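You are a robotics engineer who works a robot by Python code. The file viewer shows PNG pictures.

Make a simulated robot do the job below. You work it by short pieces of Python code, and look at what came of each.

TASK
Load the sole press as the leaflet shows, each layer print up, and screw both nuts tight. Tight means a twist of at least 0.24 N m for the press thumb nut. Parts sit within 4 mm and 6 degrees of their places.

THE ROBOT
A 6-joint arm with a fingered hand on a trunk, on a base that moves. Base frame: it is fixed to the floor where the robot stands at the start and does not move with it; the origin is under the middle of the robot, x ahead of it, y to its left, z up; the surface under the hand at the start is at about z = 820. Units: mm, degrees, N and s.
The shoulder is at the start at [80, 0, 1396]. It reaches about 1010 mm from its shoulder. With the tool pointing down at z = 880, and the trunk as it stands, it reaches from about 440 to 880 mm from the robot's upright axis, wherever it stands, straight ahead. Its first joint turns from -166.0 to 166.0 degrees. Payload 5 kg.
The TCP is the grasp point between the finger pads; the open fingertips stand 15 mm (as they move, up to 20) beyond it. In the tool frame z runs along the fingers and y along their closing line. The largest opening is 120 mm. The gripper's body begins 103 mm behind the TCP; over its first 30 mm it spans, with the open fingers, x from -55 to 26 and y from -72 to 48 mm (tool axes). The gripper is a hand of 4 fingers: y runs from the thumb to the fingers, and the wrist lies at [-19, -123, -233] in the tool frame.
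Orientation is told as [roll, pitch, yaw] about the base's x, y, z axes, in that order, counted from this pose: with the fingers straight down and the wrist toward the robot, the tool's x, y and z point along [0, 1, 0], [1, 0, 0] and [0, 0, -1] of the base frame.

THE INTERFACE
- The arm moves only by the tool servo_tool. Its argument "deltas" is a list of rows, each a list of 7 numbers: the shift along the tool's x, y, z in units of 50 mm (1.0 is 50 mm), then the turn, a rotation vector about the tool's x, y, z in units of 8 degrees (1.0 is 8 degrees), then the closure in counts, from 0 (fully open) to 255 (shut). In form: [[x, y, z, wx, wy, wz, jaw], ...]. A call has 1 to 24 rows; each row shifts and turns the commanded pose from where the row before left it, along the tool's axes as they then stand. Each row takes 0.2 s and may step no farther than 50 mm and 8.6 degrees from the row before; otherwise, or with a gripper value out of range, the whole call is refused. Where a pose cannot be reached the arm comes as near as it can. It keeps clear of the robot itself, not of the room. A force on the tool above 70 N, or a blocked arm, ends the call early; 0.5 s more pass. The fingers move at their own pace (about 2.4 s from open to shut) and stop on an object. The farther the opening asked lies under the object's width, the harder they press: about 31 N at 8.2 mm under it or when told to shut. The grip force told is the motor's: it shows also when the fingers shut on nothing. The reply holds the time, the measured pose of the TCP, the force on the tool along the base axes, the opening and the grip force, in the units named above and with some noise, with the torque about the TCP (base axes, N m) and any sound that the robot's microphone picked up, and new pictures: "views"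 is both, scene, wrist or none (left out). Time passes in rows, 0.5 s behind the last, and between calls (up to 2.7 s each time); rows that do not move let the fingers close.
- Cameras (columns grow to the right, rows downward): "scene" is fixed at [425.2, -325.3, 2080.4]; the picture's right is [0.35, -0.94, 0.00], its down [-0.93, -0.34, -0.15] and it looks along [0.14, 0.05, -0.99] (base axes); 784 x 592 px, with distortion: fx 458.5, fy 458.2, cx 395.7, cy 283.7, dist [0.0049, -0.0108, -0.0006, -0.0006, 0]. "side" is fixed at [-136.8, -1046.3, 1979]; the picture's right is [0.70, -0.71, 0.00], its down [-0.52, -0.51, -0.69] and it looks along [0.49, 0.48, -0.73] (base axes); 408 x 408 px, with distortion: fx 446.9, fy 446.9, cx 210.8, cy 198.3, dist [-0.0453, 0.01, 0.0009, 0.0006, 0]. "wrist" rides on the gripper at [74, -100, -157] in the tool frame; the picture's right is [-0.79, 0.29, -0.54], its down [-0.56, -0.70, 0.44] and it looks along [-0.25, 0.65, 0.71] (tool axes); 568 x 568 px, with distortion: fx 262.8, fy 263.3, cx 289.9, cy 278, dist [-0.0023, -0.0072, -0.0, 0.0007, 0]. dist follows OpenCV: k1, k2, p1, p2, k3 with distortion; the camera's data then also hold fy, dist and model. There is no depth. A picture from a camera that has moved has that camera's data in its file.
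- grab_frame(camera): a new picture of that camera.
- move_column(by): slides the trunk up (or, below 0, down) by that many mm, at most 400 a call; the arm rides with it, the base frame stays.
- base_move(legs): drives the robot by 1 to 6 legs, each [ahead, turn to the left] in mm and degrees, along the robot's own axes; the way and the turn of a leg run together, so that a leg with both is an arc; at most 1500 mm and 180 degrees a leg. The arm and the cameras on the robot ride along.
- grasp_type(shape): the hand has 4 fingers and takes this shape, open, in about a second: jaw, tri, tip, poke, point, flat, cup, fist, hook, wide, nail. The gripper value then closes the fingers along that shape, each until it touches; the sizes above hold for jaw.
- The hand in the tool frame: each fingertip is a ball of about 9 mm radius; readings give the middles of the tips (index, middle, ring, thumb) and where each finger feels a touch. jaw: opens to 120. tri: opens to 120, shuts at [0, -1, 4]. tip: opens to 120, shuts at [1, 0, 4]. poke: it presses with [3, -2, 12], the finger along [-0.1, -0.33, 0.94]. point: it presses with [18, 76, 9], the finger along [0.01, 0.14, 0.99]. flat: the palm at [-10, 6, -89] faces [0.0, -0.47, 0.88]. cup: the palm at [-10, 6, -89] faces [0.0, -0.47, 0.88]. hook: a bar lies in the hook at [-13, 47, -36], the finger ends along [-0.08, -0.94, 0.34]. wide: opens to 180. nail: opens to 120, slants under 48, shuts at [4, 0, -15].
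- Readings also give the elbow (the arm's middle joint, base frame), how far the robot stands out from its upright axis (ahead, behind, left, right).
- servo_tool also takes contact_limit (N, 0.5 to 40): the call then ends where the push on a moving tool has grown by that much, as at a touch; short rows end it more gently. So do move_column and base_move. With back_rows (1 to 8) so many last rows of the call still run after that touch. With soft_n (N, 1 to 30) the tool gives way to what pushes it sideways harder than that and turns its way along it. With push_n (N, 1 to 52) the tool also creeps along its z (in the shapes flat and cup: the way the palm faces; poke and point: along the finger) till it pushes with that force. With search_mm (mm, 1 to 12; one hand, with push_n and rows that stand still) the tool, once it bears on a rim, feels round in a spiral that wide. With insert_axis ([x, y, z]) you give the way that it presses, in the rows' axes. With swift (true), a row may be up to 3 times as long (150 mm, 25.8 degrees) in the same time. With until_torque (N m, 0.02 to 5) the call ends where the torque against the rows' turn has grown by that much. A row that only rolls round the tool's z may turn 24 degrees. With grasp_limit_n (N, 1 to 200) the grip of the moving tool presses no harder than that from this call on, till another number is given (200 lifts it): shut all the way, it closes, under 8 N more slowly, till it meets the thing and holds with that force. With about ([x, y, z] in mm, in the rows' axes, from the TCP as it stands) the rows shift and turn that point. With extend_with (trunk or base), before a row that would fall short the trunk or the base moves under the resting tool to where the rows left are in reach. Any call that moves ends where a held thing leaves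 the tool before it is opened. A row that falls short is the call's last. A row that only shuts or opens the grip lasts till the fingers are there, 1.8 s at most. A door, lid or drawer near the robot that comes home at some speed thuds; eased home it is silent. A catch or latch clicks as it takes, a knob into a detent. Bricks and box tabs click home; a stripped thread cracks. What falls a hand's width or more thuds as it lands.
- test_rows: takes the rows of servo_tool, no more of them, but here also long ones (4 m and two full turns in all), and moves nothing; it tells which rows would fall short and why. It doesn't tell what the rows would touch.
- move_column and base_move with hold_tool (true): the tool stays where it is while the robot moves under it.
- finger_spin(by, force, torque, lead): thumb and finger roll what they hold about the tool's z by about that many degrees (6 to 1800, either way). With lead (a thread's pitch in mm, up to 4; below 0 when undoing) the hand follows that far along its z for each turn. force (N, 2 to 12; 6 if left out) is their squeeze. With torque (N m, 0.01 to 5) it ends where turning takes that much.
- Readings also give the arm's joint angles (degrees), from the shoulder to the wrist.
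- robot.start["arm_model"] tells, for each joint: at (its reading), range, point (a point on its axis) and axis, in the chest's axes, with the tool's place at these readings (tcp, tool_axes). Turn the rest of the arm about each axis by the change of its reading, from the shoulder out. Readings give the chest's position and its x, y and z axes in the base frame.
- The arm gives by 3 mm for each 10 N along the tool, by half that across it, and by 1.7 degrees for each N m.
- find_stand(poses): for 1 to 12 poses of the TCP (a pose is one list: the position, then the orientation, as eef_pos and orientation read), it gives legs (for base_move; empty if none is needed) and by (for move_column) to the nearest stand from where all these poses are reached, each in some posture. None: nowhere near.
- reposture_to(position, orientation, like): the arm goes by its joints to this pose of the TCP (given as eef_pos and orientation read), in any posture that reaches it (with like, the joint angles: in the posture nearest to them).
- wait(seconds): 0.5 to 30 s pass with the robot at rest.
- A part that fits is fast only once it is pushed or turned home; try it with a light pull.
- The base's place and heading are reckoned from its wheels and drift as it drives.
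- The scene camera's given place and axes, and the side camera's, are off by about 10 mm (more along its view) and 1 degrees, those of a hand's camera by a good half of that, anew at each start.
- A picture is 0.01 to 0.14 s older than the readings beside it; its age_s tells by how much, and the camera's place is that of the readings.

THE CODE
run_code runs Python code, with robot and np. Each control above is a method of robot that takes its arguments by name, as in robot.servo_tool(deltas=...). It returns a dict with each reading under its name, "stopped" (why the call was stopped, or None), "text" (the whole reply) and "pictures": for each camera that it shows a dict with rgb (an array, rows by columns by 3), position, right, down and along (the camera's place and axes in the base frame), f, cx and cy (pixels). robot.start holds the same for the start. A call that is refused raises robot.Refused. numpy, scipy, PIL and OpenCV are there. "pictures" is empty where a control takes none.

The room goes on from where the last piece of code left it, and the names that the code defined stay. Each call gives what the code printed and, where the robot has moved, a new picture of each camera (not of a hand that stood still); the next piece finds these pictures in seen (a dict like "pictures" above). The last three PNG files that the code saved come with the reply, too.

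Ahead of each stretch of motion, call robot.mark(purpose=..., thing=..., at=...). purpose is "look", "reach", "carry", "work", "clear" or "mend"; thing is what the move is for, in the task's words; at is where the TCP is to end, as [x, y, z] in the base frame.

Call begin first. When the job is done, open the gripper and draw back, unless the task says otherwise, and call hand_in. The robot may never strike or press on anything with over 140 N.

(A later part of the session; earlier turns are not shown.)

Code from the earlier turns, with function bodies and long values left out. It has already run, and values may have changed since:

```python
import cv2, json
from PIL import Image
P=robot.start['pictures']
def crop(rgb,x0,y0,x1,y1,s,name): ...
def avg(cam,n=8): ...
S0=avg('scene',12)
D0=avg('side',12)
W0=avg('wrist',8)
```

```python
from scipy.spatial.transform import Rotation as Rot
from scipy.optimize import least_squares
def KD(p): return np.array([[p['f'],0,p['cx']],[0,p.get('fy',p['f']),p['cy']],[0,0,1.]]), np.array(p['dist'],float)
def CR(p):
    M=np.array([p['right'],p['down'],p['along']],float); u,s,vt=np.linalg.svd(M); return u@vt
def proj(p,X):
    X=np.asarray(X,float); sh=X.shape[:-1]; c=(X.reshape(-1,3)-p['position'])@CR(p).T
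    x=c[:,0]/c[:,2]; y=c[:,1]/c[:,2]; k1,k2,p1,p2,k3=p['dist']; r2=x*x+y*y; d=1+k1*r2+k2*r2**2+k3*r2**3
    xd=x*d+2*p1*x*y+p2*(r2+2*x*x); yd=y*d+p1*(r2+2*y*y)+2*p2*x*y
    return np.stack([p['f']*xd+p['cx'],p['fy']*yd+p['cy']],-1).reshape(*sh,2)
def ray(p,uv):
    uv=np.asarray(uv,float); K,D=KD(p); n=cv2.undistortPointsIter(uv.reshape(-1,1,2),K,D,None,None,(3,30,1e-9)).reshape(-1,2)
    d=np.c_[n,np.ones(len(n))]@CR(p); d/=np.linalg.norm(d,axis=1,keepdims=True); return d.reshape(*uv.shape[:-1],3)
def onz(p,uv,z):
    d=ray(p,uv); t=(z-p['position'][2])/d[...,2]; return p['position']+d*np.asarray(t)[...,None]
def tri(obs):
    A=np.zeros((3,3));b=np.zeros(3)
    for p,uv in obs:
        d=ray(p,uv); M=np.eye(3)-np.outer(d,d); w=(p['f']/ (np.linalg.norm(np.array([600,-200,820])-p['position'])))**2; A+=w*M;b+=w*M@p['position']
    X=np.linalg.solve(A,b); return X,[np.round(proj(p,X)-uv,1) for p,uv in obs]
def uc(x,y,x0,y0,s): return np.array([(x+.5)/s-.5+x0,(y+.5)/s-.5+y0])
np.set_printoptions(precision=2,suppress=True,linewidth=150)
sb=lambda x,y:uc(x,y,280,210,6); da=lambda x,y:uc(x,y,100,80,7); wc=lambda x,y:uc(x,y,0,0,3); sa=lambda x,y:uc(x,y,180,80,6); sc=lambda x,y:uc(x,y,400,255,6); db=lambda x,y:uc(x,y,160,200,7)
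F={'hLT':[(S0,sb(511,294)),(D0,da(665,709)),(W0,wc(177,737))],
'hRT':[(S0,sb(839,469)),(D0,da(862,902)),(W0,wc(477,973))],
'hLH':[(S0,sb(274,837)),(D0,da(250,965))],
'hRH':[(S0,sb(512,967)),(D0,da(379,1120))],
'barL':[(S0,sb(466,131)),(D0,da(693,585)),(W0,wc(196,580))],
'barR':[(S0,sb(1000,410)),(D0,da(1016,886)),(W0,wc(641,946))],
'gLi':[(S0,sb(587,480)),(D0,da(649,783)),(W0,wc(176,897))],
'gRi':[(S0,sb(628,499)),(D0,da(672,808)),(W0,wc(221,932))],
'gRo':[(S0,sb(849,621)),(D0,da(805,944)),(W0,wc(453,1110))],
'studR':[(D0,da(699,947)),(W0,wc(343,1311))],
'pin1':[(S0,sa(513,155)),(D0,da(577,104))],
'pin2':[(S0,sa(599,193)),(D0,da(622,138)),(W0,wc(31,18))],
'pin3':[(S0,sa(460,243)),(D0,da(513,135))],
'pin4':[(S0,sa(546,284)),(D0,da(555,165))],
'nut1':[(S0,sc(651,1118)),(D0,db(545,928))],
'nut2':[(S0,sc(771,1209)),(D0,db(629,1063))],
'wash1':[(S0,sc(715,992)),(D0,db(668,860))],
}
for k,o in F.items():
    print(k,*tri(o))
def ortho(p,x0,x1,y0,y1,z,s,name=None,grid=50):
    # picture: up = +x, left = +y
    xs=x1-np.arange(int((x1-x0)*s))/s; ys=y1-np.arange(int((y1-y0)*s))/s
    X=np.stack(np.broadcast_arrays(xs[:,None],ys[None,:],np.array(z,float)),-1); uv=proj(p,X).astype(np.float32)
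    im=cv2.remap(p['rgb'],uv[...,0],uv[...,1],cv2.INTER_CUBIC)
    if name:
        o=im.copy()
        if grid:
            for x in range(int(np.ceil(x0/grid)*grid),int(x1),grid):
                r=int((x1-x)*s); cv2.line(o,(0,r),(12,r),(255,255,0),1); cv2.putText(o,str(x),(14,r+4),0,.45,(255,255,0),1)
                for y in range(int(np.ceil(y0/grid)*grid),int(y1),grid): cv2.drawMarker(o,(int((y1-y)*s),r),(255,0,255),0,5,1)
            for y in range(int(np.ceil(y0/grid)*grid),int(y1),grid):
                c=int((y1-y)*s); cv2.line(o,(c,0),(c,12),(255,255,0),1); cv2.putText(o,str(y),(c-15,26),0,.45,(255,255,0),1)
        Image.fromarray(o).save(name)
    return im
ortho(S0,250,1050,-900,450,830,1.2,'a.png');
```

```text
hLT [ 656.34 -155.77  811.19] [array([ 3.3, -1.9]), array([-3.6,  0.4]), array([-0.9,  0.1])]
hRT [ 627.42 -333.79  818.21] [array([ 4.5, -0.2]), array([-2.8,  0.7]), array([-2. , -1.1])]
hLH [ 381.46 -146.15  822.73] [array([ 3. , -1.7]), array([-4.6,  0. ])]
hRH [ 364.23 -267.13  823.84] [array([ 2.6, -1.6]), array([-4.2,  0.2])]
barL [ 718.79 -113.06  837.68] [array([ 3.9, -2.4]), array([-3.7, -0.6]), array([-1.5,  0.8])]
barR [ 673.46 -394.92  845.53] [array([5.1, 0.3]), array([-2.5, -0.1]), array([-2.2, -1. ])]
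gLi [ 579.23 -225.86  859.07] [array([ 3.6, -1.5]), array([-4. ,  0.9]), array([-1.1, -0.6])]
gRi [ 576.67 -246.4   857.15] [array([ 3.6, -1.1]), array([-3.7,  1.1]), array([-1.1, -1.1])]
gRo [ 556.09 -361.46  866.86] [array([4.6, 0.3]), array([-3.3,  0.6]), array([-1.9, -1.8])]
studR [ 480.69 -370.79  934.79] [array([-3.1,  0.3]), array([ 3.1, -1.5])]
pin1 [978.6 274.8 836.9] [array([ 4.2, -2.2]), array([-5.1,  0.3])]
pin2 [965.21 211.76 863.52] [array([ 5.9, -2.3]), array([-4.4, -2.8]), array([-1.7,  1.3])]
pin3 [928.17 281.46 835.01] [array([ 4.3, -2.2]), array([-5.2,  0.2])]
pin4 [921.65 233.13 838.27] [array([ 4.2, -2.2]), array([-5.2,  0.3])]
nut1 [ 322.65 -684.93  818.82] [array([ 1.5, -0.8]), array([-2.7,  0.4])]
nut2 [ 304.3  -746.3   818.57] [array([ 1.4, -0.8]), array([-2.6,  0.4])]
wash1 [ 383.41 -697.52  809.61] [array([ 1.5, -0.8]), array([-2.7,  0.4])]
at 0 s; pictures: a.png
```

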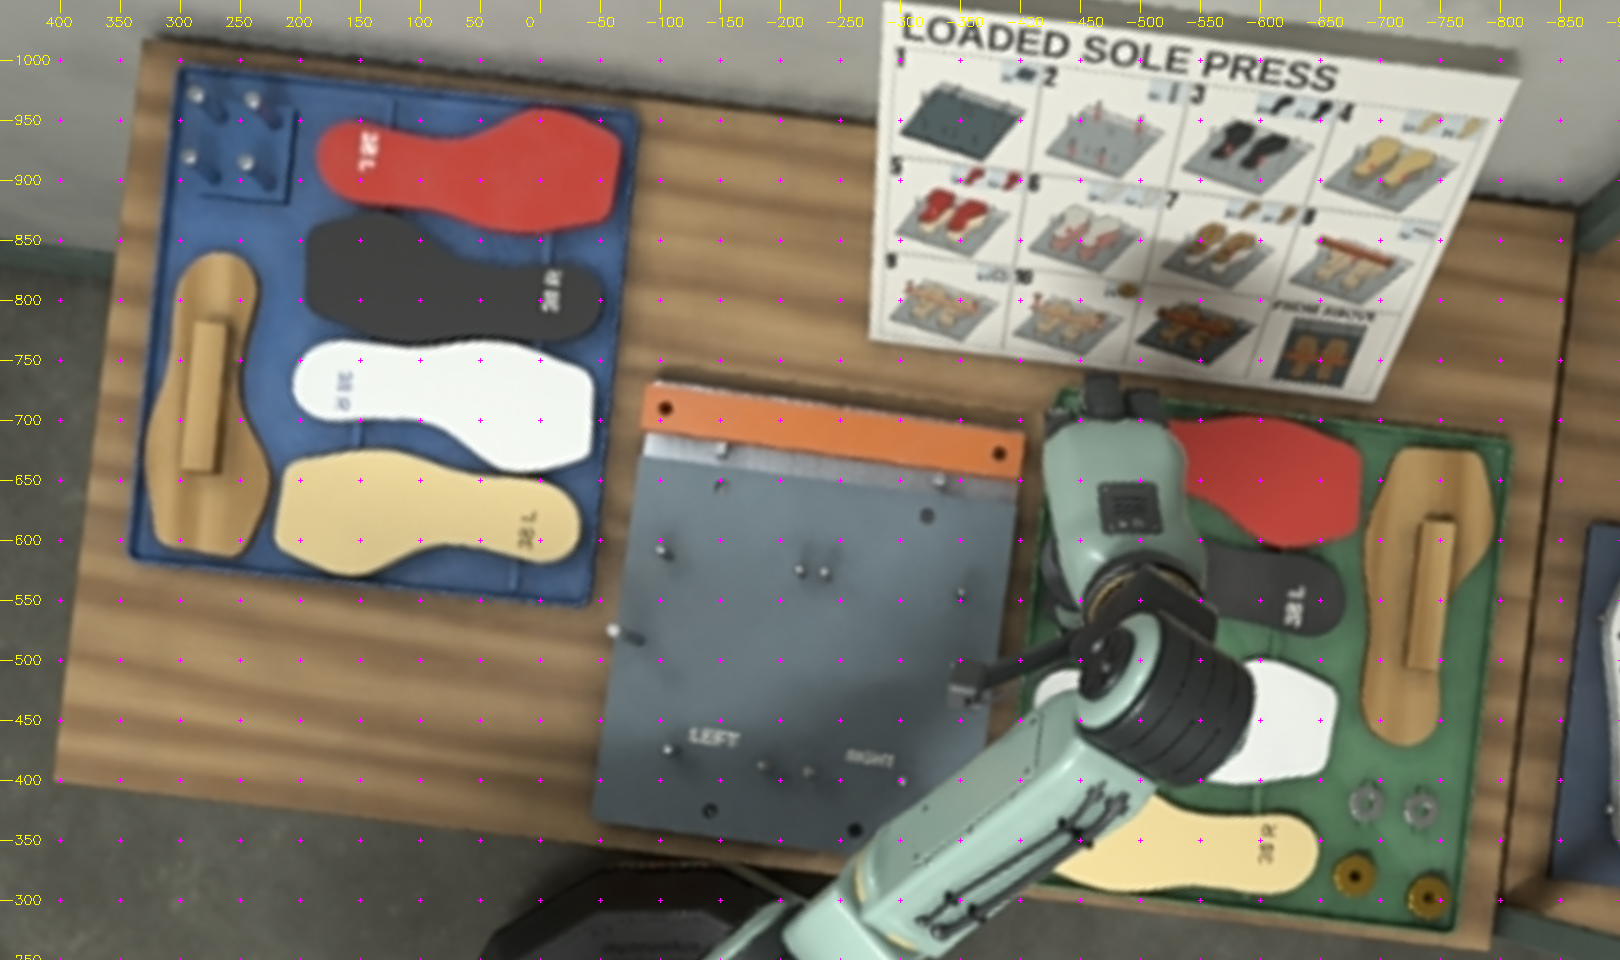

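```python
AM=robot.start['arm_model']
at=np.array(AM['at']); PT=np.array(AM['point']); AX=np.array(AM['axis']); RG=np.array(AM['range'])
T0=np.array(AM['tcp']); R0m=np.array(AM['tool_axes']).T
def fk(q,full=False):
    R=np.eye(3); t=np.zeros(3); pts=[]
    for i in range(7):
        pts.append(R@PT[i]+t)
        if i==2: continue
        Ri=Rot.from_rotvec(AX[i]/np.linalg.norm(AX[i])*np.radians(q[i]-at[i])).as_matrix()
        t=t+R@(PT[i]-Ri@PT[i]); R=R@Ri
    return (R@T0+t,R@R0m,np.array(pts)) if full else (R@T0+t,R@R0m)
RT0=np.array([[0,1,0],[1,0,0],[0,0,-1.]]).T
def Rof(o): return Rot.from_euler('xyz',o,degrees=True).as_matrix()@RT0
def Oof(R): return Rot.from_matrix(R@RT0.T).as_euler('xyz',degrees=True)
print(np.linalg.norm(PT[3]-PT[1]),np.linalg.norm(PT[5]-PT[3]),R0m.T@(PT[5]-T0),R0m.T@AX[6])
for q in ([0,0,0,0,0,0,0],[0,0,0,90,0,0,0]): print(fk(q,True))
crop(S0['rgb'],0,0,420,592,2.4,'a.png')
crop(D0['rgb'],0,150,260,408,5,'b.png')
crop(W0['rgb'],220,180,480,480,4,'c.png')
```

```text
408.95492416646607 342.04223423431205 [ -19.44 -122.97 -232.95] [0.  0.6 0.8]
(array([   37.83,    19.41, -1006.91]), array([[-0. ,  0.8, -0.6],
       [ 1. , -0. , -0. ],
       [-0. , -0.6, -0.8]]), array([[  79.9 ,    0.2 ,  105.1 ],
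       [  79.89,    0.18,    0.1 ],
       [  79.83,    0.15, -122.05],
       [ 118.57,    0.15, -407.02],
       [  79.84,    0.06, -515.77],
       [  79.86,    0.01, -746.86],
       [  79.84,    0.03, -816.84]]))
(array([ 718.46,   19.49, -487.77]), array([[-0. ,  0.6,  0.8],
       [ 1. ,  0. , -0. ],
       [-0. ,  0.8, -0.6]]), array([[  79.9 ,    0.2 ,  105.1 ],
       [  79.89,    0.18,    0.1 ],
       [  79.83,    0.15, -122.05],
       [ 118.57,    0.15, -407.02],
       [ 227.32,    0.07, -445.76],
       [ 458.42,    0.06, -445.73],
       [ 528.4 ,    0.09, -445.76]]))
at 0 s; pictures: a.png, b.png, c.png
```

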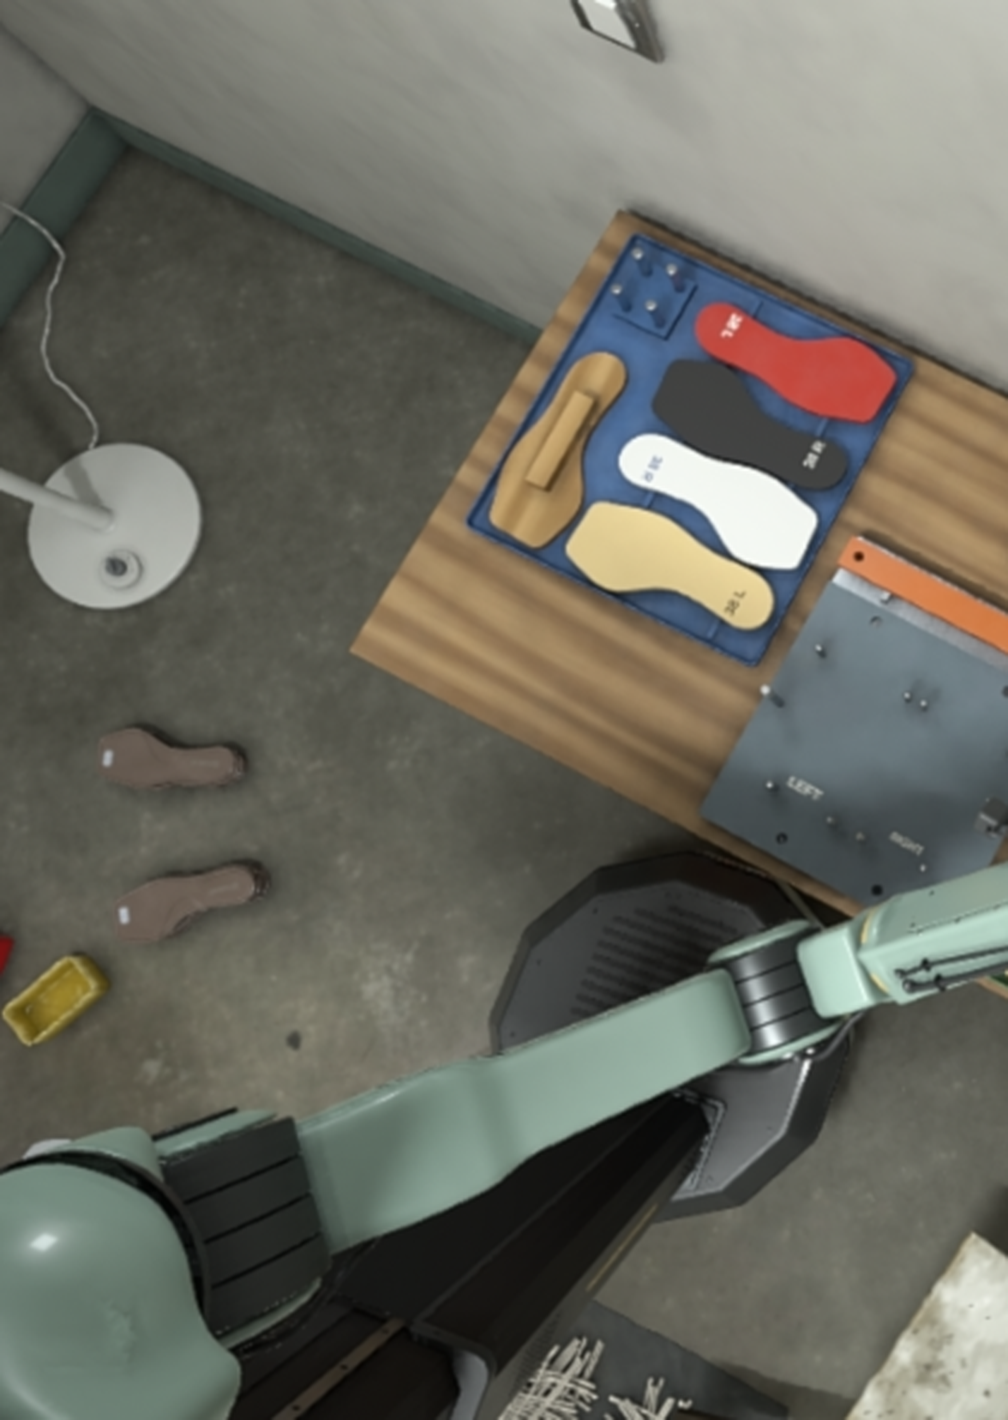

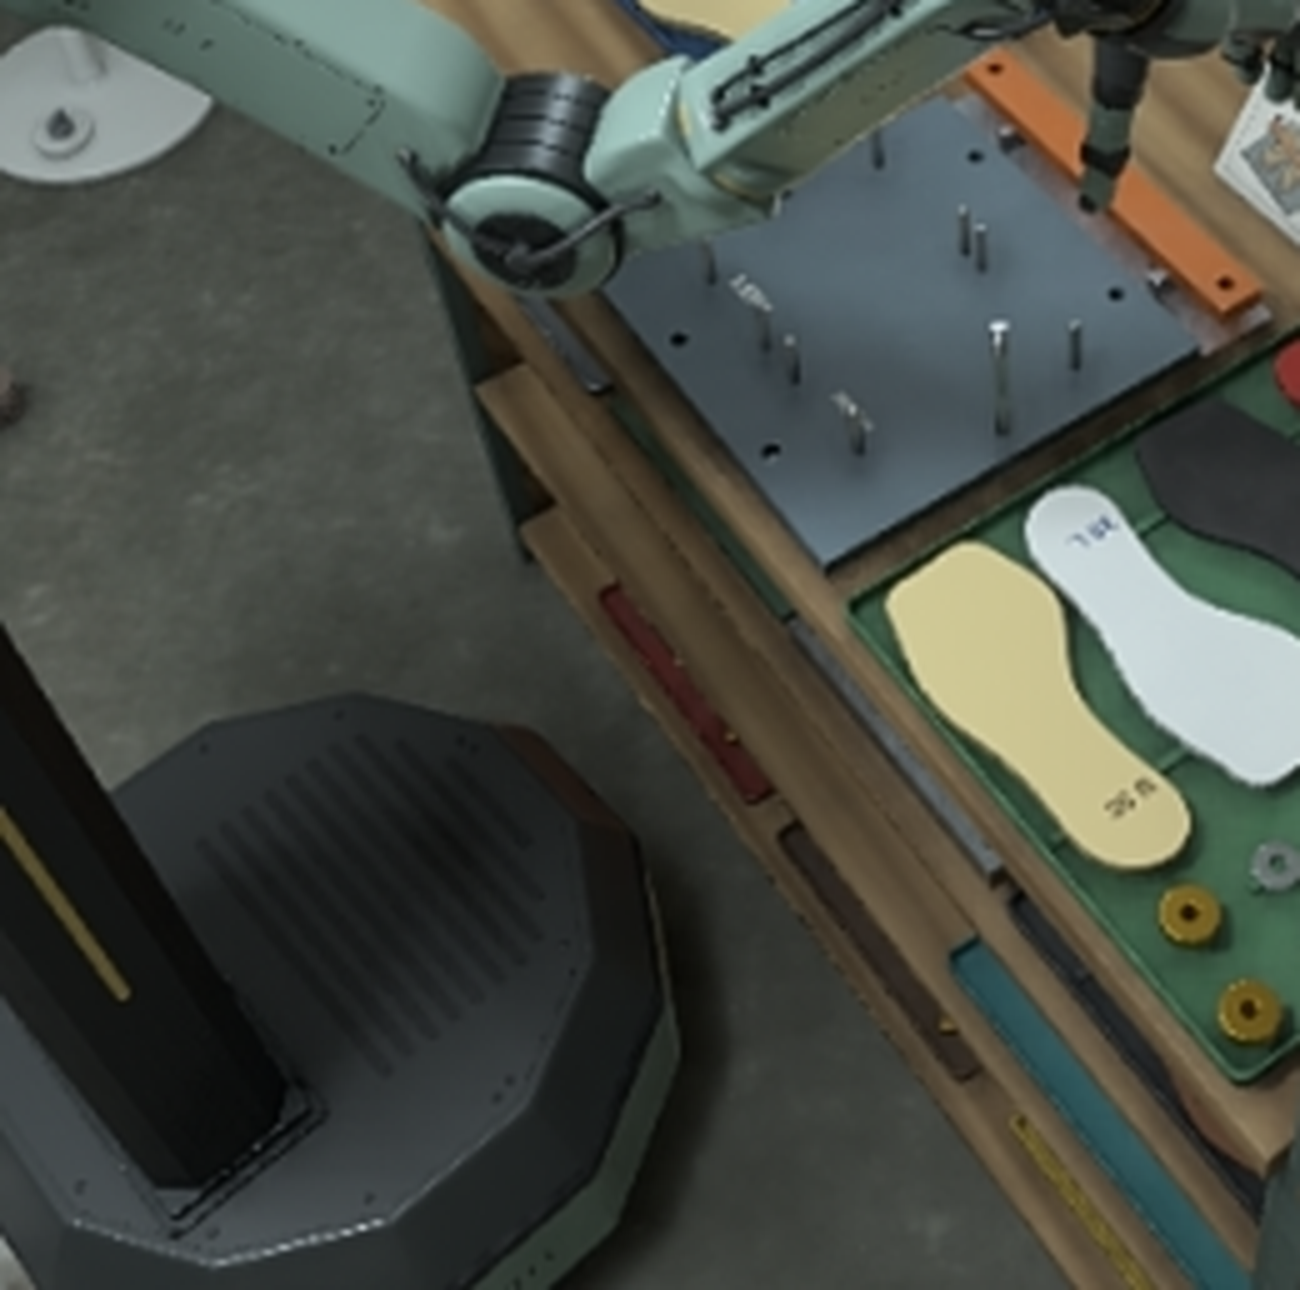

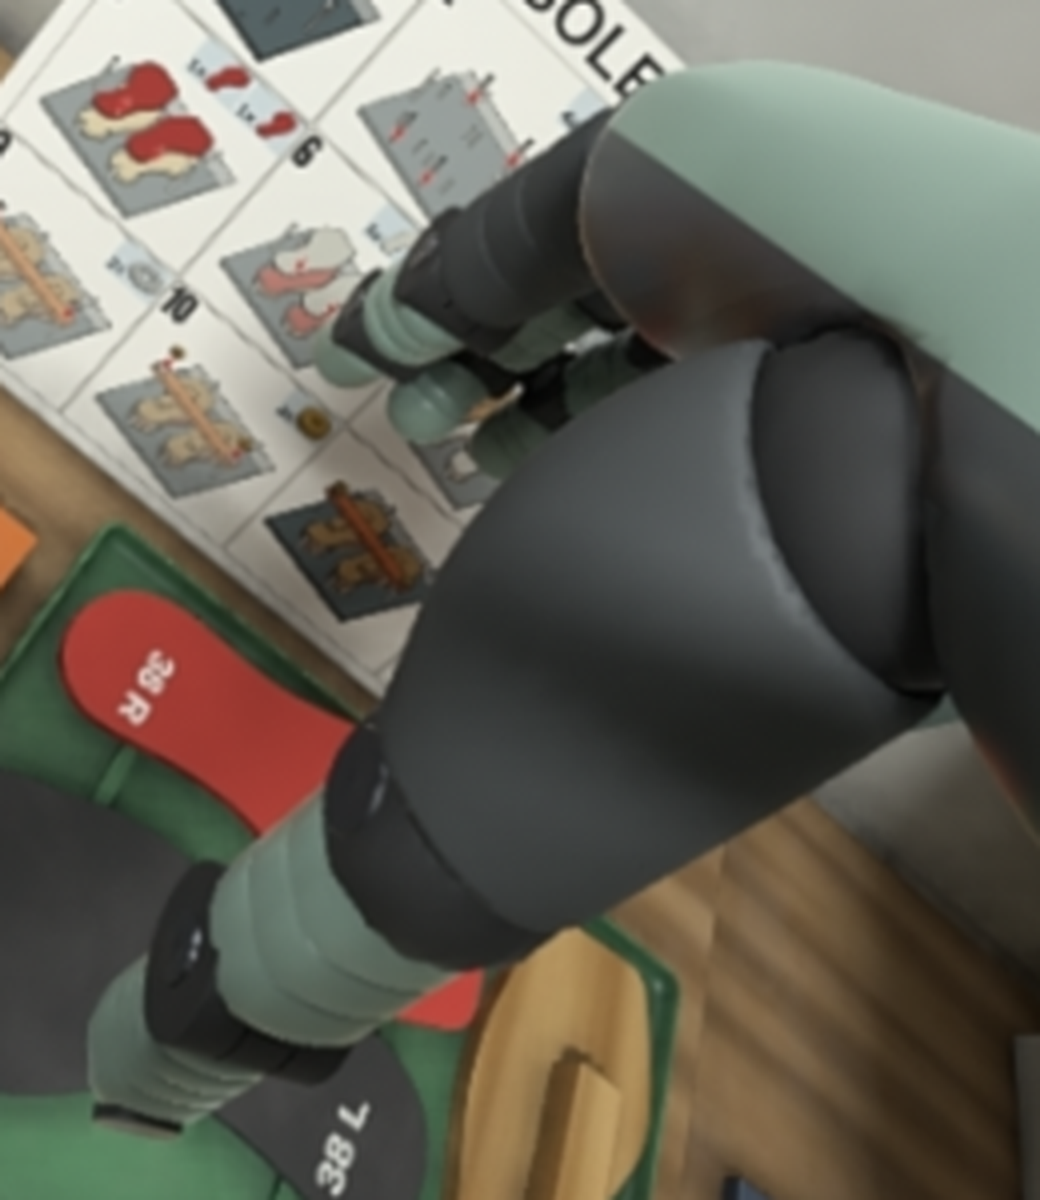

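```python
def adj(p,d):
    q=dict(p); M=CR(p)@Rot.from_rotvec(np.radians(d[3:6])).as_matrix().T
    q['position']=np.array(p['position'])+d[:3]; q['right'],q['down'],q['along']=M; return q
s24=lambda x,y:uc(x,y,0,0,2.4); d5=lambda x,y:uc(x,y,0,150,5)
F.update({'pinLo':[(S0,sb(366,360))],})
F.pop('pinLo')
F['plRH']=[(D0,da(452,1282))]; F.pop('plRH')
F['grC1']=[(S0,sc(793,1284)),(D0,db(617,1160))]
F['leafBL']=[(S0,uc(42,592,415,135,6)),(D0,uc(56,588,235,100,7)),(W0,uc(54,783,175,90,5))]
F['leafTL']=[(S0,uc(262,71,415,135,6)),(D0,uc(313,74,235,100,7)),(W0,uc(609,50,175,90,5))]
F['leafTR']=[(S0,uc(1286,566,415,135,6)),(D0,uc(1012,551,235,100,7))]
F['leafBR']=[(S0,uc(866,1004,415,135,6)),(D0,uc(652,1108,235,100,7))]
F['blueBR']=[(S0,sa(1200,430)),(W0,wc(462,403))]
F['lampsw']=[(S0,s24(119,568)),(D0,d5(60,124))]
keys=list(F)
def unpack(x):
    return {id(S0):adj(S0,x[0:6]),id(D0):adj(D0,x[6:12]),id(W0):adj(W0,x[12:18])},dict(zip(keys,x[18:].reshape(-1,3)))
def res(x):
    C,X=unpack(x); r=[x[0:3]/10,x[3:6]/.7,x[6:9]/10,x[9:12]/.7,x[12:15]/4,x[15:18]/.4]
    for k in keys:
        for p,uv in F[k]: r.append((proj(C[id(p)],X[k])-uv)/.3)
    for g in (['hLT','hRT','hLH','hRH'],['barL','barR'],['gLi','gRi','gRo'],['pin1','pin2','pin3','pin4'],['nut1','nut2'],['leafTL','leafTR'],['leafBL','leafBR']):
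        z=np.array([X[k][2] for k in g]); r.append((z-z.mean())/.3)
    return np.concatenate(r)
x0=np.r_[np.zeros(18),np.concatenate([tri(F[k])[0] for k in keys])]
sol=least_squares(res,x0,loss='soft_l1'); C,X=unpack(sol.x); print(sol.cost,sol.x[:18].reshape(3,6))
for k in keys: print(k,X[k],[np.round(proj(C[id(p)],X[k])-uv,1) for p,uv in F[k]])
Sc=C[id(S0)]; Dc=C[id(D0)]; Wc=C[id(W0)]
print('wall foot',onz(Sc,[s24(130,147),s24(520,352)],0),'skirt top',onz(Sc,[s24(95,108),s24(540,333)],90))
print('table corners',onz(Sc,[s24(350,650),s24(620,211),sc(850,1352)],820))
ortho(Sc,-500,1100,-900,1000,250,.7,'a.png',100);
ortho(Dc,-500,1100,-900,1000,250,.7,'b.png',100);
```

```text
8.27510389714335 [[-1.06 -2.03 -9.52 -0.51 -0.11 -0.74]
 [-5.17  1.11  5.63  0.14 -0.14  0.48]
 [ 0.93  0.14  0.32 -0.01  0.19  0.15]]
hLT [ 643.1  -170.19  842.26] [array([-0.2,  0.3]), array([0.1, 0.1]), array([ 0.1, -0.1])]
hRT [ 618.24 -337.73  842.27] [array([-0. ,  0.1]), array([0.1, 0.1]), array([ 0. , -0.1])]
hLH [ 378.68 -157.04  842.25] [array([-0. ,  0.1]), array([ 0.1, -0.1])]
hRH [ 361.32 -275.3   842.28] [array([-0.1, -0. ]), array([0.1, 0.1])]
barL [ 703.97 -128.33  864.07] [array([ 0.1, -0. ]), array([0.1, 0.1]), array([-0.1, -0. ])]
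barR [ 664.33 -396.26  864.06] [array([-0.,  0.]), array([-0.,  0.]), array([ 0., -0.])]
gLi [ 571.05 -235.82  886.08] [array([ 0.1, -0.4]), array([-0.1,  0.1]), array([-0.1,  0.1])]
gRi [ 567.98 -255.76  886.03] [array([0.1, 0.1]), array([-0. , -0.1]), array([-0., -0.])]
gRo [ 550.83 -363.87  886.05] [array([ 0.3, -0.1]), array([-0.1, -0. ]), array([-0.,  0.])]
studR [ 478.55 -368.7   945.39] [array([-0.2,  0. ]), array([ 0., -0.])]
pin1 [952.86 237.71 877.87] [array([-0.1, -0. ]), array([0.1, 0.3])]
pin2 [949.08 192.59 877.83] [array([ 0.1, -0. ]), array([-0. , -0.1]), array([-0.1,  0. ])]
pin3 [903.75 243.7  877.83] [array([0.1, 0.1]), array([-0. , -0.2])]
pin4 [898.77 199.05 877.86] [array([ 0. , -0.1]), array([-0. ,  0.1])]
nut1 [ 318.23 -685.82  839.44] [array([-0., -0.]), array([0., 0.])]
nut2 [ 299.88 -746.17  839.42] [array([ 0.1, -0. ]), array([-0.1, -0. ])]
wash1 [ 377.62 -698.34  832.77] [array([ 0., -0.]), array([-0.,  0.])]
grC1 [ 272.09 -766.84  830.42] [array([-0.1,  0.1]), array([ 0.2, -0. ])]
leafBL [ 769.26 -292.46  826.91] [array([-0. , -0.3]), array([-0.2, -0.1]), array([0. , 0.2])]
leafTL [ 915.09 -311.75 1091.02] [array([-0.,  0.]), array([ 0.1, -0.1]), array([-0.,  0.])]
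leafTR [ 860.2  -728.98 1091.02] [array([-0.1,  0.1]), array([ 0.1, -0.1])]
leafBR [ 713.26 -710.86  826.87] [array([ 0.1, -0. ]), array([-0.1, -0. ])]
blueBR [ 950.96 -101.4   839.09] [array([-0.2,  0. ]), array([0.1, 0. ])]
lampsw [ 400.64 1294.99   56.11] [array([ 0., -0.]), array([-0., -0.])]
wall foot [[1207.41 1716.45    0.  ]
 [1067.61  791.16    0.  ]] skirt top [[1226.35 1731.32   90.  ]
 [1088.03  721.97   90.  ]]
table corners [[ 411.74  388.36  820.  ]
 [1023.66  305.53  820.  ]
 [ 252.53 -802.42  820.  ]]
at 0 s; pictures: a.png, b.png
```

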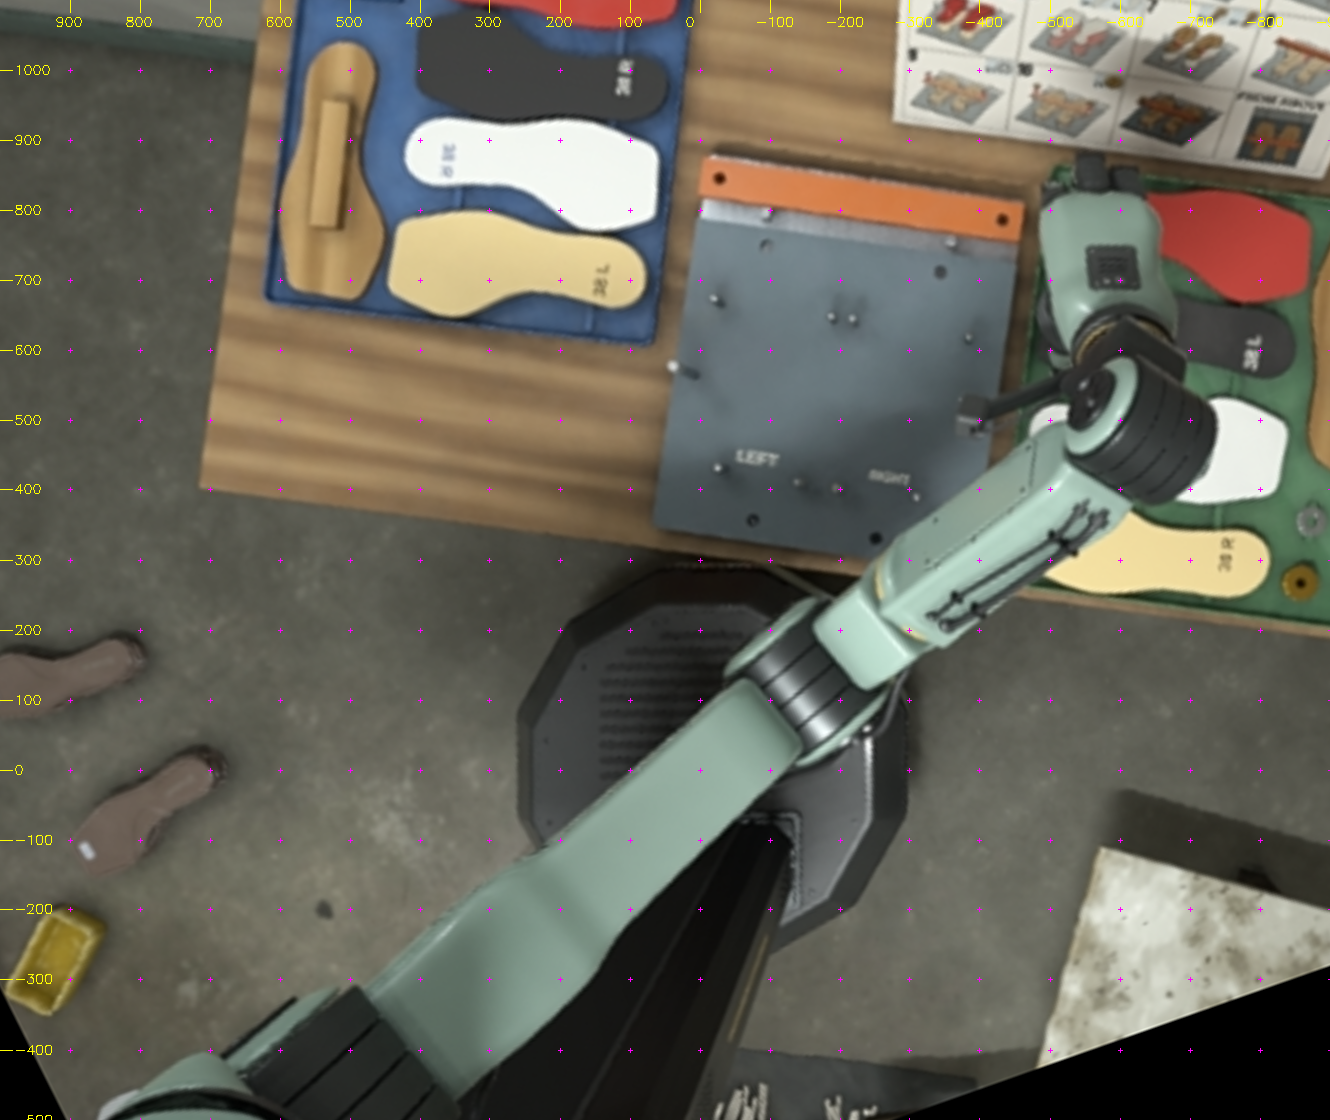

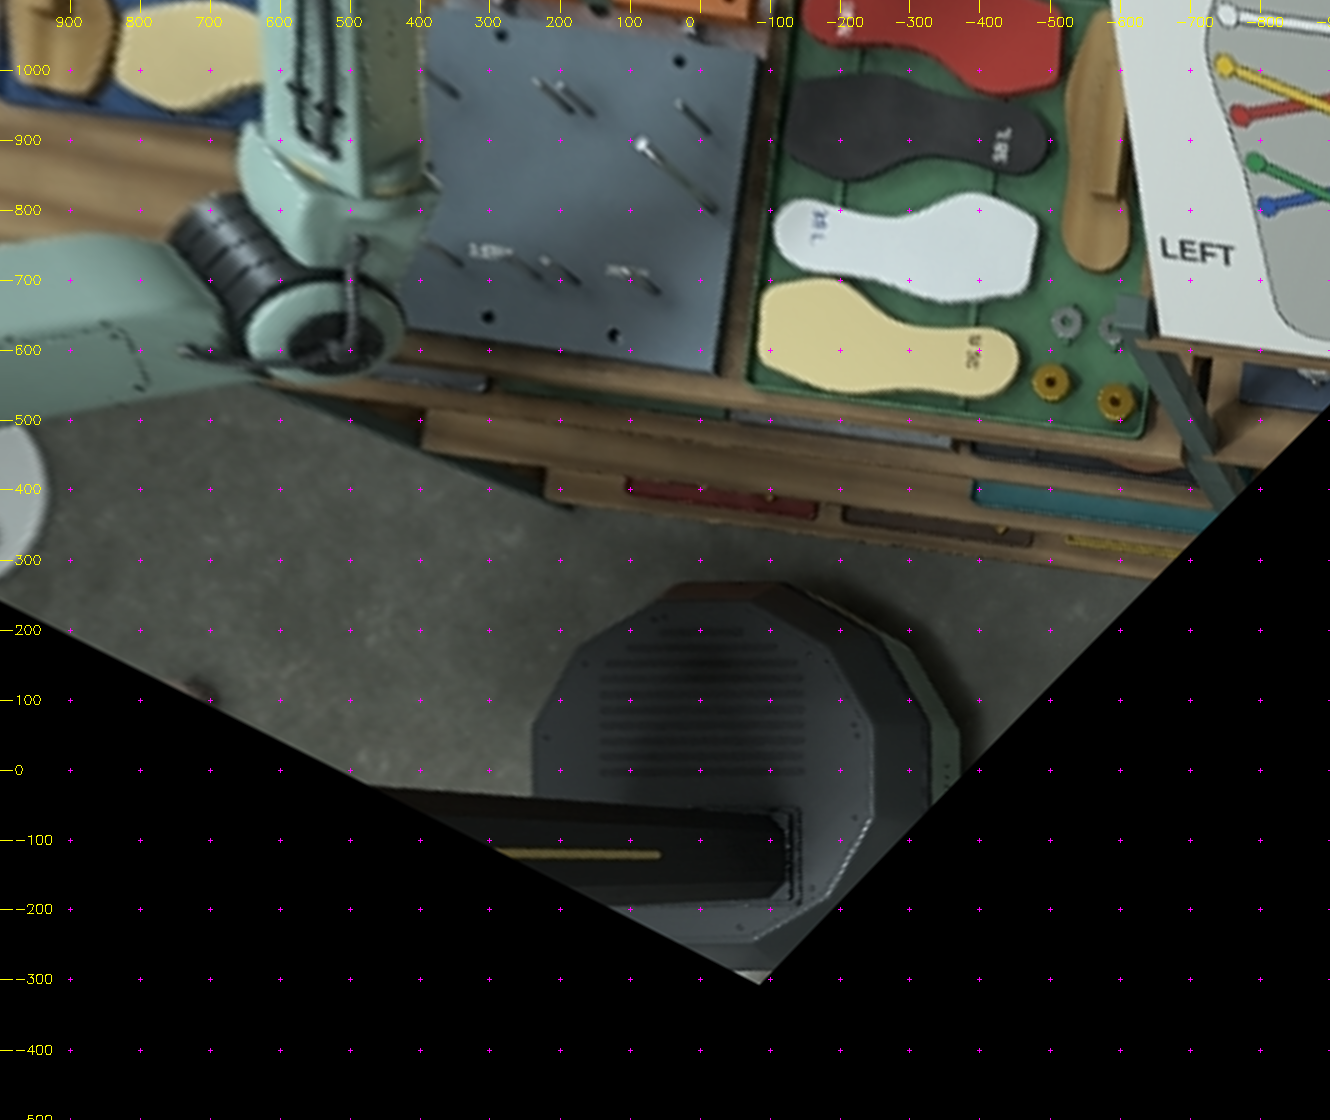

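```python
WT=R0m.T@(PT[5]-T0); SH=np.array([79.9,0.15,0.1]); L1=408.95; L2=342.04
QZ=np.zeros(7); _,RZ,PZ=fk(QZ,True)
AXZ=[]
def axes_at(q):
    R=np.eye(3); out=[]
    for i in range(7):
        out.append(R@AX[i])
        if i!=2: R=R@Rot.from_rotvec(AX[i]/np.linalg.norm(AX[i])*np.radians(q[i]-at[i])).as_matrix()
    return np.array(out)
print(axes_at(QZ))
a1=np.degrees(np.arctan2(38.7,407.1)); a2=np.degrees(np.arctan2(38.7,339.85))
def ik(p,R,base=(0,0,0),cz=1397,sign=-1):
    Rb=Rot.from_euler('z',base[2],degrees=True).as_matrix()
    pl=Rb.T@(np.asarray(p,float)-[base[0],base[1],cz]); Rl=Rb.T@R
    w=pl+Rl@WT-SH; d=np.linalg.norm(w)
    if d>L1+L2-.5 or d<150: return None
    q=np.zeros(7); q[0]=-np.degrees(np.arctan2(w[1],w[0]))
    g=np.degrees(np.arccos((L1**2+L2**2-d*d)/(2*L1*L2))); q[3]=180-g+a1+a2
    q[1]=np.degrees(np.arctan2(np.hypot(w[0],w[1]),-w[2]))-np.degrees(np.arccos((L1**2+d*d-L2**2)/(2*L1*d)))-a1
    R3=(Rot.from_euler('z',-q[0],degrees=True)*Rot.from_euler('y',-(q[1]+q[3]),degrees=True)).as_matrix()
    M=R3.T@Rl@RZ.T
    e=Rot.from_matrix(M).as_euler('ZYZ',degrees=True)
    c=[np.array([-e[0],-e[1],-e[2]]),np.array([-e[0]+180,e[1],-e[2]+180])]
    c=c[0] if sign<0 else c[1]
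    q[4:]=(c+180)%360-180
    return q
print(ik(robot.start['eef_pos'],Rof([0,0,0]),(0.6,0.3,0.2)),robot.start['joint angles'])
```

```text
[[ 0. -0. -1.]
 [ 0. -1.  0.]
 [ 0.  0.  0.]
 [ 0. -1.  0.]
 [ 0. -0. -1.]
 [ 0. -1.  0.]
 [-0. -0. -1.]]
[  50.83   42.57    0.     89.92   28.79 -104.95  -36.15] [50.6, 42.6, 0.0, 90.0, 28.7, -105.1, -36.1]
at 0 s; pictures: none, as the robot has not moved
```

```python
def okq(q,m=2): return q is not None and all(RG[i,0]+m<=q[i]<=RG[i,1]-m for i in (0,1,4,5,6)) and 28<=q[3]<=145
def czr(p,yaw,base,tilt=(0,0)):
    R=Rof([0,0,yaw])@Rot.from_rotvec(np.radians([tilt[0],tilt[1],0])).as_matrix()
    ok=[c for c in range(1100,1561,20) if okq(ik(p,R,base,c))]
    return (ok[0],ok[-1]) if ok else None
PO={'pin1':([953,238,868],10),'pin2':([949,193,868],10),'pin3':([904,244,868],10),'pin4':([899,199,868],10),
'hLT':([643,-170,880],0),'hRT':([618,-338,880],-10),'hLH':([379,-157,880],-20),'hRH':([361,-275,880],-20),
'blkR':([800,30,840],-8),'redL':([900,75,840],-8),'whR':([720,90,840],-8),'tanL':([620,50,840],-8),
'redR':([655,-530,840],-8),'blkL':([565,-575,840],-8),'whL':([450,-505,840],-8),'tanR':([345,-550,840],-8),
'L-':([470,-160,860],-92),'R-':([450,-295,860],-104),'L+':([470,-160,860],88),'R+':([450,-295,860],76),
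'L+up':([470,-160,930],88),'R+up':([450,-295,930],76),
'padG':([550,-745,860],-98),'padGn':([520,-742,860],-98),'padB+':([715,255,860],82),'padB-':([715,255,860],-98),'bar':([684,-262,865],-8),'bar2':([497,-235,960],-8),
'w1':([378,-698,840],-60),'w2':([372,-743,840],-60),'n1':([318,-686,840],-60),'n2':([300,-746,840],-60),'sR':([478,-369,940],-40),'sL':([518,-100,940],-10)}
bases=[(0,0,0),(45,6,8),(45,6,-40),(60,130,20),(65,200,0),(25,-100,-20),(10,-200,-10)]
print(' '*8,bases)
for k,(p,y) in PO.items(): print(k.ljust(7),*[str(czr(p,y,b)).ljust(13) for b in bases])
```

```text
[(0, 0, 0), (45, 6, 8), (45, 6, -40), (60, 130, 20), (65, 200, 0), (25, -100, -20), (10, -200, -10)]
pin1    None          (1100, 1220)  None          (1100, 1340)  (1100, 1360)  None          None         
pin2    None          (1100, 1280)  None          (1100, 1360)  (1100, 1380)  None          None         
pin3    (1100, 1200)  (1100, 1380)  (1100, 1260)  (1100, 1440)  (1100, 1460)  None          None         
pin4    (1100, 1280)  (1100, 1400)  (1100, 1320)  (1100, 1460)  (1100, 1480)  (1100, 1180)  None         
hLT     (1160, 1560)  (1200, 1560)  (1200, 1560)  (1160, 1560)  (1140, 1560)  (1200, 1560)  (1180, 1560) 
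hRT     (1120, 1560)  (1140, 1560)  (1160, 1560)  (1100, 1520)  (1100, 1480)  (1180, 1560)  (1200, 1560) 
hLH     (1340, 1560)  (1360, 1560)  (1380, 1560)  (1280, 1560)  (1280, 1560)  (1380, 1560)  (1360, 1560) 
hRH     (1260, 1560)  (1280, 1560)  (1300, 1560)  (1260, 1560)  (1240, 1560)  (1360, 1560)  (1380, 1560) 
blkR    (1100, 1500)  (1100, 1560)  (1100, 1540)  (1100, 1560)  (1100, 1560)  (1100, 1500)  (1100, 1460) 
redL    (1100, 1320)  (1100, 1420)  (1100, 1360)  (1100, 1440)  (1100, 1440)  (1100, 1300)  None         
whR     (1100, 1560)  (1120, 1560)  (1100, 1560)  (1120, 1560)  (1120, 1560)  (1100, 1560)  (1100, 1520) 
tanL    (1160, 1560)  (1180, 1560)  (1180, 1560)  (1180, 1560)  (1180, 1560)  (1160, 1560)  (1140, 1560) 
redR    (1100, 1320)  (1100, 1360)  (1100, 1440)  None          None          (1100, 1520)  (1100, 1560) 
blkL    (1100, 1360)  (1100, 1380)  (1100, 1460)  None          None          (1100, 1540)  (1120, 1560) 
whL     (1120, 1540)  (1140, 1560)  (1160, 1560)  (1100, 1340)  (1100, 1200)  (1200, 1560)  (1220, 1560) 
tanR    (1160, 1540)  (1160, 1540)  (1200, 1560)  (1100, 1260)  None          (1240, 1560)  (1260, 1560) 
L-      (1360, 1560)  (1340, 1560)  (1400, 1560)  (1280, 1560)  (1240, 1560)  (1460, 1560)  (1500, 1560) 
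R-      (1320, 1560)  (1320, 1560)  (1360, 1560)  (1220, 1560)  (1200, 1560)  (1400, 1560)  (1460, 1560) 
L+      (1500, 1560)  (1520, 1560)  (1500, 1560)  (1500, 1560)  (1500, 1540)  (1460, 1560)  (1400, 1560) 
R+      (1480, 1560)  (1500, 1560)  (1500, 1560)  (1420, 1440)  (1380, 1380)  (1480, 1560)  (1440, 1560) 
L+up    (1560, 1560)  None          (1560, 1560)  None          (1560, 1560)  (1540, 1560)  (1480, 1560) 
R+up    (1540, 1560)  (1560, 1560)  (1560, 1560)  (1500, 1520)  None          (1560, 1560)  (1520, 1560) 
padG    None          None          (1100, 1240)  None          None          (1100, 1420)  (1100, 1500) 
padGn   None          None          (1100, 1320)  None          None          (1100, 1460)  (1100, 1540) 
padB+   (1100, 1440)  (1160, 1520)  (1100, 1460)  (1240, 1540)  (1280, 1560)  (1100, 1400)  (1100, 1280) 
padB-   None          (1340, 1360)  None          (1400, 1500)  (1400, 1520)  None          None         
bar     (1100, 1560)  (1120, 1560)  (1120, 1560)  (1100, 1520)  (1100, 1500)  (1140, 1560)  (1140, 1560) 
bar2    (1320, 1560)  (1340, 1560)  (1320, 1560)  (1300, 1560)  (1300, 1560)  (1320, 1560)  (1320, 1560) 
w1      (1100, 1440)  (1100, 1440)  (1100, 1520)  None          None          (1100, 1560)  (1140, 1560) 
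w2      (1100, 1360)  (1100, 1360)  (1100, 1460)  None          None          (1100, 1560)  (1120, 1560) 
n1      (1100, 1480)  (1100, 1480)  (1100, 1560)  None          None          (1120, 1560)  (1160, 1560) 
n2      (1100, 1400)  (1100, 1380)  (1100, 1480)  None          None          (1100, 1560)  (1140, 1560) 
sR      (1260, 1560)  (1260, 1560)  (1280, 1560)  (1180, 1560)  (1140, 1560)  (1300, 1560)  (1320, 1560) 
sL      (1300, 1560)  (1300, 1560)  (1300, 1560)  (1300, 1560)  (1300, 1560)  (1300, 1560)  (1320, 1560)
at 0 s; pictures: none, as the robot has not moved
```

```python
B0=(0.6,0.3,0.2)
for k in ['pin4','pin3','pin2','pin1']:
    for t in (0,10,20,25,30,35):
        best=max([(czr(PO[k][0],y,B0,(0,t)) or (0,0),y) for y in range(-50,20,5)],key=lambda a:a[0][1])
        print(k,t,best,end=' | ')
    print()
for k in ['hLT','hRT','hLH','hRH']:
    for t in (0,20,30):
        print(k,t,[(y,czr(np.array(PO[k][0])+[0,0,40],y,B0,(0,t))) for y in (-110,-90,-70,-50,-30,-10,10,30)])
for t in (0,10,15,20): print('pad',t,czr([550,-745,860],-98,B0,(0,t)),czr([525,-742,860],-98,B0,(0,t)))
print(onz(Dc,d5(528,562),0))
```

```text
pin4 0 ((1100, 1280), -5) | pin4 10 ((1100, 1320), -20) | pin4 20 ((1100, 1360), -35) | pin4 25 ((1100, 1380), -35) | pin4 30 ((1100, 1400), -35) | pin4 35 ((1100, 1400), -45) | 
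pin3 0 ((1100, 1200), 0) | pin3 10 ((1100, 1260), -20) | pin3 20 ((1100, 1320), -30) | pin3 25 ((1100, 1340), -35) | pin3 30 ((1100, 1360), -40) | pin3 35 ((1100, 1380), -35) | 
pin2 0 ((0, 0), -50) | pin2 10 ((0, 0), -50) | pin2 20 ((1100, 1200), -30) | pin2 25 ((1100, 1240), -40) | pin2 30 ((1100, 1280), -40) | pin2 35 ((1100, 1300), -45) | 
pin1 0 ((0, 0), -50) | pin1 10 ((0, 0), -50) | pin1 20 ((0, 0), -50) | pin1 25 ((1100, 1180), -30) | pin1 30 ((1100, 1220), -40) | pin1 35 ((1100, 1260), -40) | 
hLT 0 [(-110, (1420, 1560)), (-90, (1340, 1560)), (-70, (1280, 1560)), (-50, (1220, 1560)), (-30, (1200, 1560)), (-10, (1200, 1560)), (10, (1200, 1560)), (30, (1240, 1560))]
hLT 20 [(-110, (1320, 1560)), (-90, (1240, 1560)), (-70, (1200, 1560)), (-50, (1180, 1560)), (-30, (1160, 1560)), (-10, (1180, 1560)), (10, (1200, 1560)), (30, (1260, 1560))]
hLT 30 [(-110, (1240, 1560)), (-90, (1180, 1560)), (-70, (1140, 1560)), (-50, (1140, 1560)), (-30, (1120, 1560)), (-10, (1140, 1560)), (10, (1180, 1560)), (30, (1280, 1500))]
hRT 0 [(-110, (1320, 1560)), (-90, (1240, 1560)), (-70, (1200, 1560)), (-50, (1160, 1560)), (-30, (1160, 1560)), (-10, (1160, 1560)), (10, (1180, 1560)), (30, (1220, 1560))]
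hRT 20 [(-110, (1200, 1560)), (-90, (1160, 1560)), (-70, (1140, 1560)), (-50, (1120, 1560)), (-30, (1120, 1560)), (-10, (1140, 1560)), (10, (1180, 1520)), (30, (1260, 1420))]
hRT 30 [(-110, (1140, 1560)), (-90, (1120, 1560)), (-70, (1100, 1560)), (-50, (1100, 1560)), (-30, (1100, 1560)), (-10, (1100, 1540)), (10, (1180, 1440)), (30, (1240, 1300))]
hLH 0 [(-110, (1500, 1560)), (-90, (1420, 1560)), (-70, (1340, 1560)), (-50, (1380, 1560)), (-30, (1380, 1560)), (-10, (1360, 1560)), (10, (1340, 1560)), (30, (1400, 1560))]
hLH 20 [(-110, (1380, 1560)), (-90, (1360, 1560)), (-70, (1380, 1560)), (-50, (1380, 1560)), (-30, (1340, 1560)), (-10, (1320, 1560)), (10, (1400, 1560)), (30, (1480, 1560))]
hLH 30 [(-110, (1340, 1560)), (-90, (1380, 1560)), (-70, (1380, 1560)), (-50, (1360, 1560)), (-30, (1300, 1560)), (-10, (1340, 1560)), (10, (1440, 1560)), (30, (1520, 1560))]
hRH 0 [(-110, (1420, 1560)), (-90, (1340, 1560)), (-70, (1300, 1560)), (-50, (1300, 1560)), (-30, (1300, 1560)), (-10, (1320, 1560)), (10, (1380, 1560)), (30, (1440, 1560))]
hRH 20 [(-110, (1300, 1560)), (-90, (1340, 1560)), (-70, (1320, 1560)), (-50, (1280, 1560)), (-30, (1300, 1560)), (-10, (1360, 1560)), (10, (1440, 1560)), (30, (1520, 1560))]
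hRH 30 [(-110, (1320, 1560)), (-90, (1340, 1560)), (-70, (1320, 1560)), (-50, (1240, 1560)), (-30, (1300, 1560)), (-10, (1380, 1560)), (10, (1480, 1560)), (30, (1540, 1560))]
pad 0 None None
pad 10 None (1100, 1200)
pad 15 (1100, 1180) (1100, 1260)
pad 20 (1100, 1240) (1100, 1280)
[446.35 359.4    0.  ]
at 0 s; pictures: none, as the robot has not moved
```

```python
LAST=dict(robot.start)
def show(r,keys=('stopped','time_s','eef_pos','orientation','contact_force','ft_torque','opening','finger_force','joint angles')):
    print(' | '.join(f"{k}={r.get(k)}" for k in keys if k in r),'| cz',r['chest position'][2])
robot.mark(purpose='reach',thing='pin',at=[899,199,868])
r=robot.grasp_type(shape='tip'); LAST=r; print(r['text'])
W1=avg('wrist',4); D1=avg('side',8); S1=avg('scene',8)
crop(W1['rgb'],220,180,480,480,4,'a.png'); crop(D1['rgb'],180,100,290,210,9,'b.png')
```

```text
time_s: 0.9
eef_pos: [571.6, -428.8, 1091.6]
orientation: [0.0, 0.0, 0.0]
contact_force: [-0.3, -0.4, -0.2]
ft_torque: [0.0, -0.01, -0.01]
opening: 115.9
finger_force: 0.0
shape: tip
fingertips: [[-0.2, 64.2, 5.1], [-12.2, -3.9, -50.3], [-32.6, -7.7, -63.5], [0.6, -70.0, 1.7]]
joint angles: [50.6, 42.6, 0.0, 90.1, 28.7, -105.1, -36.0]
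elbow: [272.3, -236.7, 1120.3]
trunk travel left (down, up): [-675.0, 165.0]
robot x, y, heading: [0.6, 0.3, 0.2]
stands out: [647.0, 296.0, 338.0, 503.0]
chest position: [-0.9, 0.1, 1397.0]
chest axes: [[1.0, 0.0, 0.0], [0.0, 1.0, 0.0002], [0.0, -0.0002, 1.0]]
at 1 s; pictures: scene, wrist, side, a.png, b.png
```

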